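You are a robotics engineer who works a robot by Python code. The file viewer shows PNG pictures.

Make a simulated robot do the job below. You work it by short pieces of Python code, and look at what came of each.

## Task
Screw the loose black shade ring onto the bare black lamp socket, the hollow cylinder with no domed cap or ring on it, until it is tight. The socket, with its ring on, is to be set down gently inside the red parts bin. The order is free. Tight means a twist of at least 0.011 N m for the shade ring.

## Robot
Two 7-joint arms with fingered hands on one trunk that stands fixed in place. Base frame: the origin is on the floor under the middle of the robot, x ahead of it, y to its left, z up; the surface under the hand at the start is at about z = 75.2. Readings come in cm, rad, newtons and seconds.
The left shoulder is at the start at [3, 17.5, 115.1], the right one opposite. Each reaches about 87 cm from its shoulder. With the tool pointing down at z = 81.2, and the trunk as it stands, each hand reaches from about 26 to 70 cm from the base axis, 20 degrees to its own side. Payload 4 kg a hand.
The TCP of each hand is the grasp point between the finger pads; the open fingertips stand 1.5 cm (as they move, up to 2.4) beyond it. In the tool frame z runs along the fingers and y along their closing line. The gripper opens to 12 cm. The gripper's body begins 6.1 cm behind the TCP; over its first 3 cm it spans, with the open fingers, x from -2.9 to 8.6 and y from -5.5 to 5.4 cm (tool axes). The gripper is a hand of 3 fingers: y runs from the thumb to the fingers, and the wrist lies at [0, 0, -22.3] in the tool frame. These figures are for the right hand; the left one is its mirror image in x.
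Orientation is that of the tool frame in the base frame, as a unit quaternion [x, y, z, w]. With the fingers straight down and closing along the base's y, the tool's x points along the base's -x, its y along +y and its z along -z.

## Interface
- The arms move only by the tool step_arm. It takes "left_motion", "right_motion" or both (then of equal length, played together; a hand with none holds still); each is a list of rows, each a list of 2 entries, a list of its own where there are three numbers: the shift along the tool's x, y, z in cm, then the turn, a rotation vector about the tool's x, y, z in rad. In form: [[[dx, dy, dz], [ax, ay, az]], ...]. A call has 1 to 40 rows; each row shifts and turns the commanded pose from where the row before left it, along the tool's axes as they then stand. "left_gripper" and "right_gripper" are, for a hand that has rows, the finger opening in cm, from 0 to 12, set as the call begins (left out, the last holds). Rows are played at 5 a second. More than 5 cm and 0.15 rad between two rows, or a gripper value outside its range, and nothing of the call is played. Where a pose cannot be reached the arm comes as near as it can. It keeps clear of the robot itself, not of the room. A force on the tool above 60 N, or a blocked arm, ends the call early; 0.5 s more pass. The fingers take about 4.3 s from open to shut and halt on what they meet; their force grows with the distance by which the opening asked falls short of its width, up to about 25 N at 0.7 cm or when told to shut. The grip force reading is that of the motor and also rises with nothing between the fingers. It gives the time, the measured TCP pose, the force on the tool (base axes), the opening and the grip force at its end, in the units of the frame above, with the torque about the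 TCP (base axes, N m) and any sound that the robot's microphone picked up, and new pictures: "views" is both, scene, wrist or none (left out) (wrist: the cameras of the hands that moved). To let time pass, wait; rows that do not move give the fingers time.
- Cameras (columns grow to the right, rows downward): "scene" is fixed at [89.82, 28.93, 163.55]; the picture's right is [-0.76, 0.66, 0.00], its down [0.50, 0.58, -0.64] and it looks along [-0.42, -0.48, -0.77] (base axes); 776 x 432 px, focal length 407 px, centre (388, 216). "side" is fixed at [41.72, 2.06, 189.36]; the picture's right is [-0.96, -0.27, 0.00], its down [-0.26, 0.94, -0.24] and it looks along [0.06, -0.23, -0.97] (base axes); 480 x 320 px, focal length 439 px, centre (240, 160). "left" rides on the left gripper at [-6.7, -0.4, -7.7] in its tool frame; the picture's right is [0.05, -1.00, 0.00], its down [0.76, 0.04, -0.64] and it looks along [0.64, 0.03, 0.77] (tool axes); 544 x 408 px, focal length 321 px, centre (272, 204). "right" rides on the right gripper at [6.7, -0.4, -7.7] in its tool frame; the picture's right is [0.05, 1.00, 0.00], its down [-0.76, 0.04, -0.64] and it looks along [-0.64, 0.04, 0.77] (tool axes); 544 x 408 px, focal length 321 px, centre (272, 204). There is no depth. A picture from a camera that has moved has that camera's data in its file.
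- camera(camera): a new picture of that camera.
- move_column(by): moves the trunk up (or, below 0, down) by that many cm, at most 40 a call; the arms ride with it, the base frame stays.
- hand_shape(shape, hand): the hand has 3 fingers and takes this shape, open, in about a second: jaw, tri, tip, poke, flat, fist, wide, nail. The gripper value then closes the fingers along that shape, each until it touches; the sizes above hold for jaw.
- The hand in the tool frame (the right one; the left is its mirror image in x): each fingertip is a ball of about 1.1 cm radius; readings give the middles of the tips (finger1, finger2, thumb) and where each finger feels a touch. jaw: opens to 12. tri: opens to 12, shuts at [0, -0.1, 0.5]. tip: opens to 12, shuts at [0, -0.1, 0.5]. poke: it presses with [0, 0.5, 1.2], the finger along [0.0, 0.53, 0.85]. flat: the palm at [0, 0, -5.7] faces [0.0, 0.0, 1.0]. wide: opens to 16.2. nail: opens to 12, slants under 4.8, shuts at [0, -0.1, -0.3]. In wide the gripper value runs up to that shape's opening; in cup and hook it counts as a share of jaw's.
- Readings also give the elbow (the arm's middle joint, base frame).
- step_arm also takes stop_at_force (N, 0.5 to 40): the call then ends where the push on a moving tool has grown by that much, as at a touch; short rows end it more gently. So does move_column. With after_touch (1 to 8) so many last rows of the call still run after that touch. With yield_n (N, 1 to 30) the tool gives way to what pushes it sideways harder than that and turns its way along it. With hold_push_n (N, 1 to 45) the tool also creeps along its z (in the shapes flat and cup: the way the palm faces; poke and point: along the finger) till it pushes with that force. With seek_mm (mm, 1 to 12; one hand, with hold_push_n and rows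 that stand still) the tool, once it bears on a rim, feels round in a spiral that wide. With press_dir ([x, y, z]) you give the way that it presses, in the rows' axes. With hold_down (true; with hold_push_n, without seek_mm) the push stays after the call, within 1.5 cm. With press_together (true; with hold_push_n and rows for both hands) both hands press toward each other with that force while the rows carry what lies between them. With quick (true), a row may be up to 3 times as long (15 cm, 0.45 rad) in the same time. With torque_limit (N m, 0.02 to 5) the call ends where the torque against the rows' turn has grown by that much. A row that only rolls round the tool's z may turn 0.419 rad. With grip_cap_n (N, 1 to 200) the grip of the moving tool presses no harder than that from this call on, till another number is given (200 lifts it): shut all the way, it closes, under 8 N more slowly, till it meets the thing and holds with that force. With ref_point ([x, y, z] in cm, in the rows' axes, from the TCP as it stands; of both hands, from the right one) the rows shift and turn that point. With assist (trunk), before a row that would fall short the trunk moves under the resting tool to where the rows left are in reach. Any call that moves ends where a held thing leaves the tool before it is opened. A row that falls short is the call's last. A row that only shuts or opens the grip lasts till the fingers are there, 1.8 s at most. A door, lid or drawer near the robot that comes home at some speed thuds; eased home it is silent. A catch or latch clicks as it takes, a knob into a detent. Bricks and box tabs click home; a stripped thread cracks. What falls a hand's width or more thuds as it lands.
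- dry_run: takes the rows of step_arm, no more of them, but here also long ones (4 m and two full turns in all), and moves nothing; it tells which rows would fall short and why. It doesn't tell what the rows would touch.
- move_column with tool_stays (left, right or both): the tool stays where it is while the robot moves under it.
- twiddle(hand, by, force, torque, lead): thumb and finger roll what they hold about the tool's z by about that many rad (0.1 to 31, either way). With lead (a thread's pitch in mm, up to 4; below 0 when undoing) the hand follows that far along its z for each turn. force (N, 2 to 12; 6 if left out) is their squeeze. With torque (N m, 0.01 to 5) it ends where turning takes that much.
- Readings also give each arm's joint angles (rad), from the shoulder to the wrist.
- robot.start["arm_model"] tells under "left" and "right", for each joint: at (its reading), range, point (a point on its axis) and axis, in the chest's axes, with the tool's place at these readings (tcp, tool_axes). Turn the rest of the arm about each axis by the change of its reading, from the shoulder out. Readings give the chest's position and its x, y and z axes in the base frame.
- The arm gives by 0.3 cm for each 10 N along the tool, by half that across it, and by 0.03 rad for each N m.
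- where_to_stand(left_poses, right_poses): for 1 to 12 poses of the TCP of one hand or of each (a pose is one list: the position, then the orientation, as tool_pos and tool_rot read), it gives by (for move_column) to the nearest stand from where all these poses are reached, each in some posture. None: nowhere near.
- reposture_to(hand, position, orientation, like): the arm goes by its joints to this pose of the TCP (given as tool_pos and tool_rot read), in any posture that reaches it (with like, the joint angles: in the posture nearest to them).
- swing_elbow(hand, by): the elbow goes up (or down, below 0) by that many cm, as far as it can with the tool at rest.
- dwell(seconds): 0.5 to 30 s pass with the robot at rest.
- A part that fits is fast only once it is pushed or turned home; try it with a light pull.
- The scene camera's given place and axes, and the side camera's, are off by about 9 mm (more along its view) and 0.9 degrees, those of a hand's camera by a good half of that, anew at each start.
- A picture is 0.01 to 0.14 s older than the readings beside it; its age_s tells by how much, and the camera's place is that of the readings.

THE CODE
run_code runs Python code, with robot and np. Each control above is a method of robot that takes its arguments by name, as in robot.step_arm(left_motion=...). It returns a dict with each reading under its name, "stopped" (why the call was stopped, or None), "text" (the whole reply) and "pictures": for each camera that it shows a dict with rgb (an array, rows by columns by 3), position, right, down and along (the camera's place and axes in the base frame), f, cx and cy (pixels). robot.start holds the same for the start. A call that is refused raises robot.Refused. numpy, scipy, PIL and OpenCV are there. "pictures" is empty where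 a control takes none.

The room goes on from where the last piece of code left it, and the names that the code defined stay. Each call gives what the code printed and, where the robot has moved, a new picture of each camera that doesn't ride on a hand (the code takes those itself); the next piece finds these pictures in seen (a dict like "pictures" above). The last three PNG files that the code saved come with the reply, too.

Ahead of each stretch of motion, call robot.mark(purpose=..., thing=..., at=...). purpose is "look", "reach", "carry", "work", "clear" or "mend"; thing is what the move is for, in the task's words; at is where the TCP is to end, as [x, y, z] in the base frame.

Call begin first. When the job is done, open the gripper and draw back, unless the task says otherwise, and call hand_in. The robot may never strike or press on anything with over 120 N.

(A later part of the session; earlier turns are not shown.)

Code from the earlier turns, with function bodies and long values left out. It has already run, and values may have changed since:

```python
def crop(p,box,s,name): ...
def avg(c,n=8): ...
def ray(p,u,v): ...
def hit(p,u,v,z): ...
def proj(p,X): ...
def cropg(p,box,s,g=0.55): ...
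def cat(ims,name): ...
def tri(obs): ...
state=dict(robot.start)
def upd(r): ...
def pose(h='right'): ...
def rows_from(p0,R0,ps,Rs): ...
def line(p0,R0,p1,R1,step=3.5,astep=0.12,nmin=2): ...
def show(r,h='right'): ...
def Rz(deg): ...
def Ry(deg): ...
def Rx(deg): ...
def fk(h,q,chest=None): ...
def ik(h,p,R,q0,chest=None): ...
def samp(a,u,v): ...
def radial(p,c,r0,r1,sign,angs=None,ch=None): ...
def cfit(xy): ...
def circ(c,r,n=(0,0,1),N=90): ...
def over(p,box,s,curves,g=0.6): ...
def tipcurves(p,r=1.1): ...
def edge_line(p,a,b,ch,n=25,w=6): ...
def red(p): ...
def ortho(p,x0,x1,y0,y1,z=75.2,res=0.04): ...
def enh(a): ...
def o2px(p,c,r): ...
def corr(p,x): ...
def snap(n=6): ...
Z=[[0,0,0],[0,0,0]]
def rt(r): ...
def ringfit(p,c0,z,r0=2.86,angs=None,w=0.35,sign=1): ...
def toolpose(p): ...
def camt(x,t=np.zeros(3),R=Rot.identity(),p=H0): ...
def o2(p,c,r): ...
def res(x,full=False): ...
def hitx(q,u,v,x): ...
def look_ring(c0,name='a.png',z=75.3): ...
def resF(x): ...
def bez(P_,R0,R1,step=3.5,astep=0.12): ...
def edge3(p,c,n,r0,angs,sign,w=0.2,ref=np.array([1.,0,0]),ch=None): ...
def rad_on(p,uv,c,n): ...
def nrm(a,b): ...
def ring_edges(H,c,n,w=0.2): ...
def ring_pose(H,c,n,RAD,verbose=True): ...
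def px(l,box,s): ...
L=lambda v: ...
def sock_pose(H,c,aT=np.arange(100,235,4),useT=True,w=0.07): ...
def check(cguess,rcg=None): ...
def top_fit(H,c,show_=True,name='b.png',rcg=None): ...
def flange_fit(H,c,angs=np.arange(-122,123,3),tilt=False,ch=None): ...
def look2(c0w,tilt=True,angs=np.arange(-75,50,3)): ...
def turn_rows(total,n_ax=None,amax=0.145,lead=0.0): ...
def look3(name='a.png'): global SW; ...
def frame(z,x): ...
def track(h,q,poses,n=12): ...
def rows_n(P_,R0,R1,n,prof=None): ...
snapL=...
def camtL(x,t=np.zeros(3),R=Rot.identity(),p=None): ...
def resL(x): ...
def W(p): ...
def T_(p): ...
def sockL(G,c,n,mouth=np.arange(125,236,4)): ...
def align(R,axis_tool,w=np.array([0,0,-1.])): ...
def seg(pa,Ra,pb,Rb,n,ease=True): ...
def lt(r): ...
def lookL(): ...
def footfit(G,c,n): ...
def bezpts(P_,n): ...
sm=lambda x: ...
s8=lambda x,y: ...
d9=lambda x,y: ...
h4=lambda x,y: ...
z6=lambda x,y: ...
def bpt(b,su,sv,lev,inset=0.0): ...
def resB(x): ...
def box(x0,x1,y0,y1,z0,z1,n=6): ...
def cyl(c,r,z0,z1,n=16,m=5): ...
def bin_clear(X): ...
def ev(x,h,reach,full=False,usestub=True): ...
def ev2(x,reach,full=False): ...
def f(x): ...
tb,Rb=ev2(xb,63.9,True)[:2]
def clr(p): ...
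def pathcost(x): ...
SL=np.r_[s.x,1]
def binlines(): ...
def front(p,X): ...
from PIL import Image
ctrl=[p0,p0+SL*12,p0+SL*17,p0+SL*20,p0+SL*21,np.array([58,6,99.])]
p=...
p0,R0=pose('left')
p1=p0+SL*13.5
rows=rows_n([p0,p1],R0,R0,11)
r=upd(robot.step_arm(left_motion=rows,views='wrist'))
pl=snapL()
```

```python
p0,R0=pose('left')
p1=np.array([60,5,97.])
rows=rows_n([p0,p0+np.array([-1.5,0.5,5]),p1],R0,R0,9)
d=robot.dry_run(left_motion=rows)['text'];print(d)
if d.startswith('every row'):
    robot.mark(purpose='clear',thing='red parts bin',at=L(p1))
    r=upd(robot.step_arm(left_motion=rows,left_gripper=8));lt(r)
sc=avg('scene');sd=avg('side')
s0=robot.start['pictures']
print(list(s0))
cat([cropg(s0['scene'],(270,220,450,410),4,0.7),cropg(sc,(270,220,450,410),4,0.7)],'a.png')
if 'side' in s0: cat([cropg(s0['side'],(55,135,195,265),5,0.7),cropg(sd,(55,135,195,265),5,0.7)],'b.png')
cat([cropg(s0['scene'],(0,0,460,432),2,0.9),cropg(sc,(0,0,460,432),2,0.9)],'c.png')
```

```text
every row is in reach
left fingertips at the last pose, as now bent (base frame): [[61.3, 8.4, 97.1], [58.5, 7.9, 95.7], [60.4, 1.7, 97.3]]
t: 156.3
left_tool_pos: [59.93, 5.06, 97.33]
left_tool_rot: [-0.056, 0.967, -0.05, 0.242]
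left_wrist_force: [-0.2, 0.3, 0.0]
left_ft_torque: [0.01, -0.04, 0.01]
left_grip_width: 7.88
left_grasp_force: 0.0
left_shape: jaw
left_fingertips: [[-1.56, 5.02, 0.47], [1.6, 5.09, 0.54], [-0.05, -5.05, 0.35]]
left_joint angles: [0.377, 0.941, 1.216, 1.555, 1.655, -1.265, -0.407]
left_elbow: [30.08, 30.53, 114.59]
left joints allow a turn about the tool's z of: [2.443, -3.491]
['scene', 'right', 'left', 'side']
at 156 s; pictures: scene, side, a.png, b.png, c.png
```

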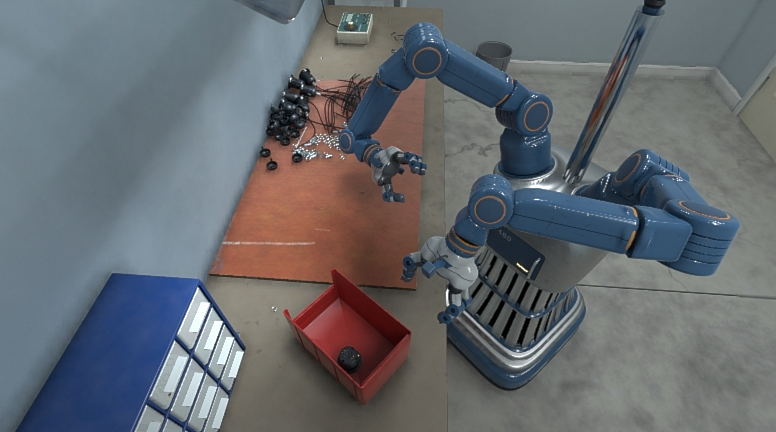

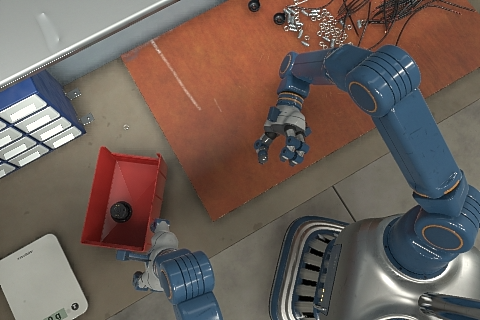

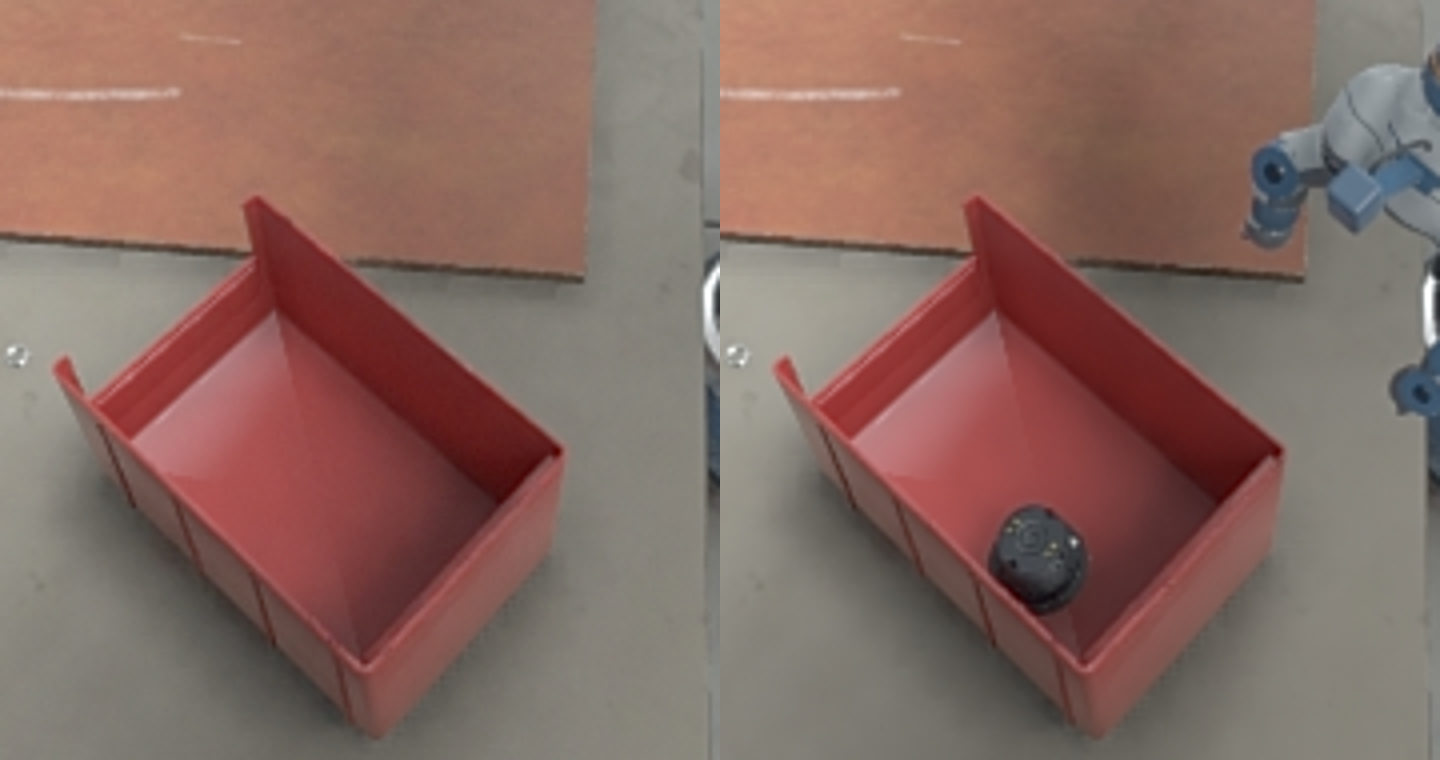

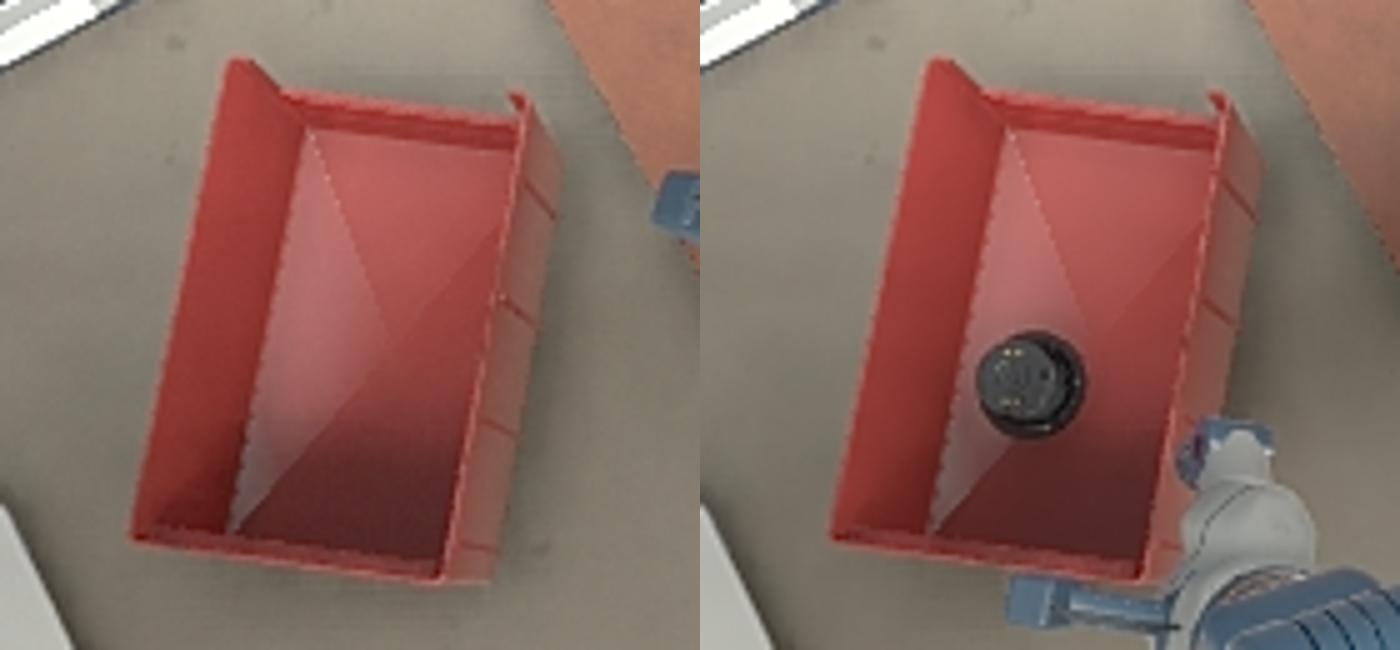

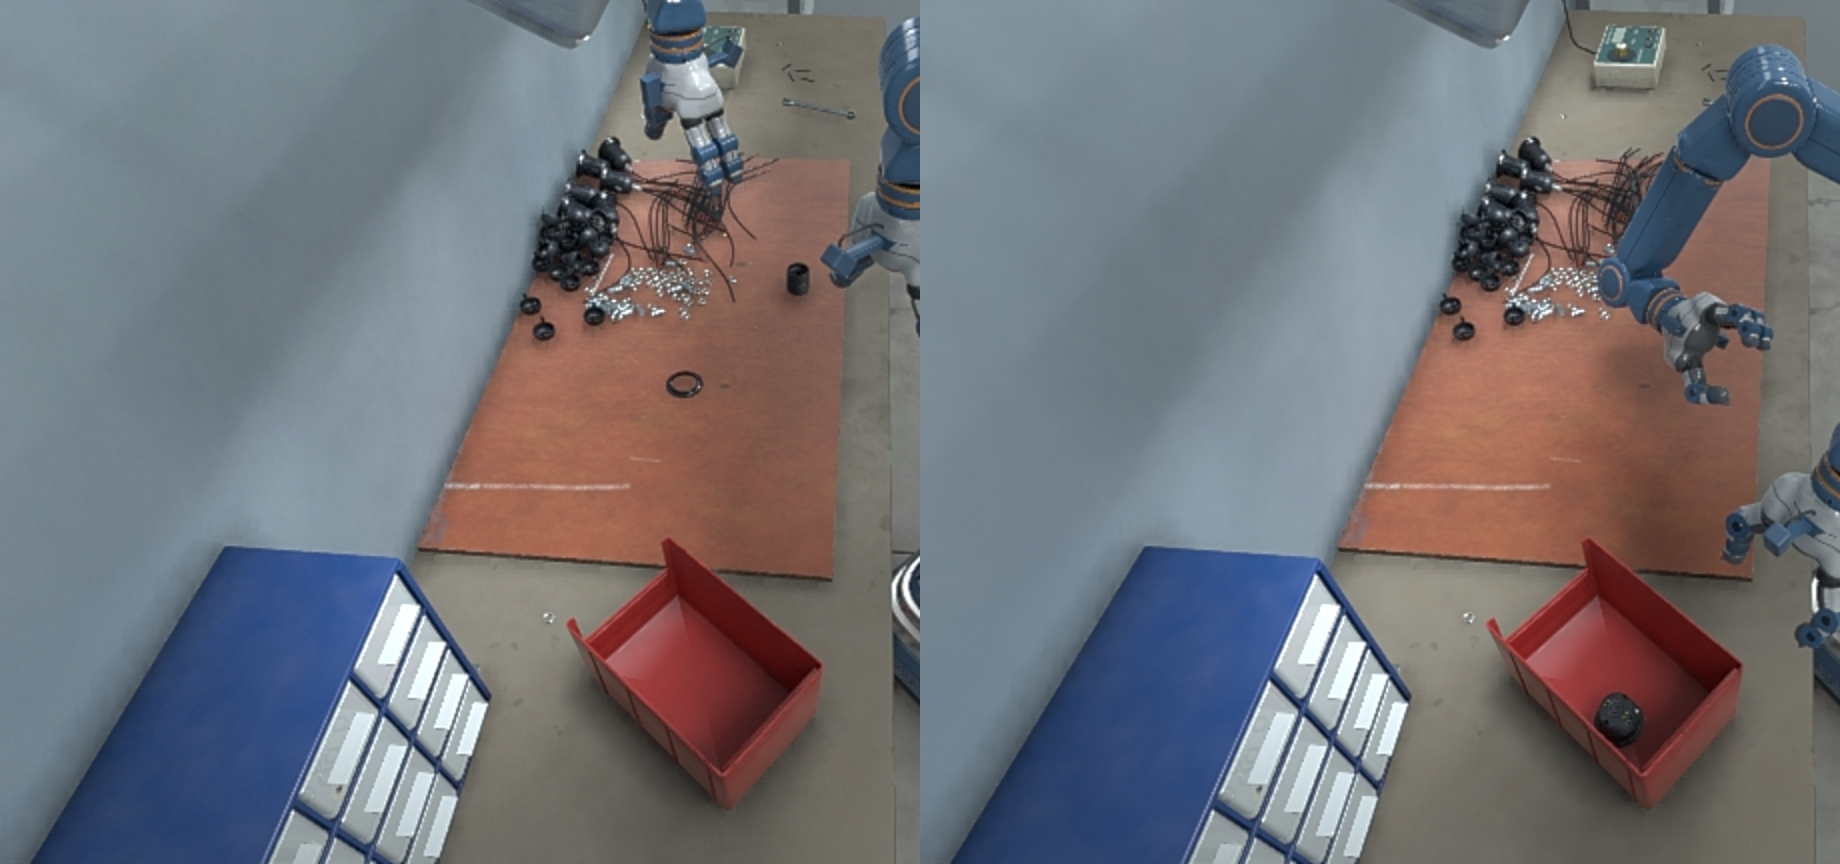

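Request:
hand_in()

```text
Handed in.
```

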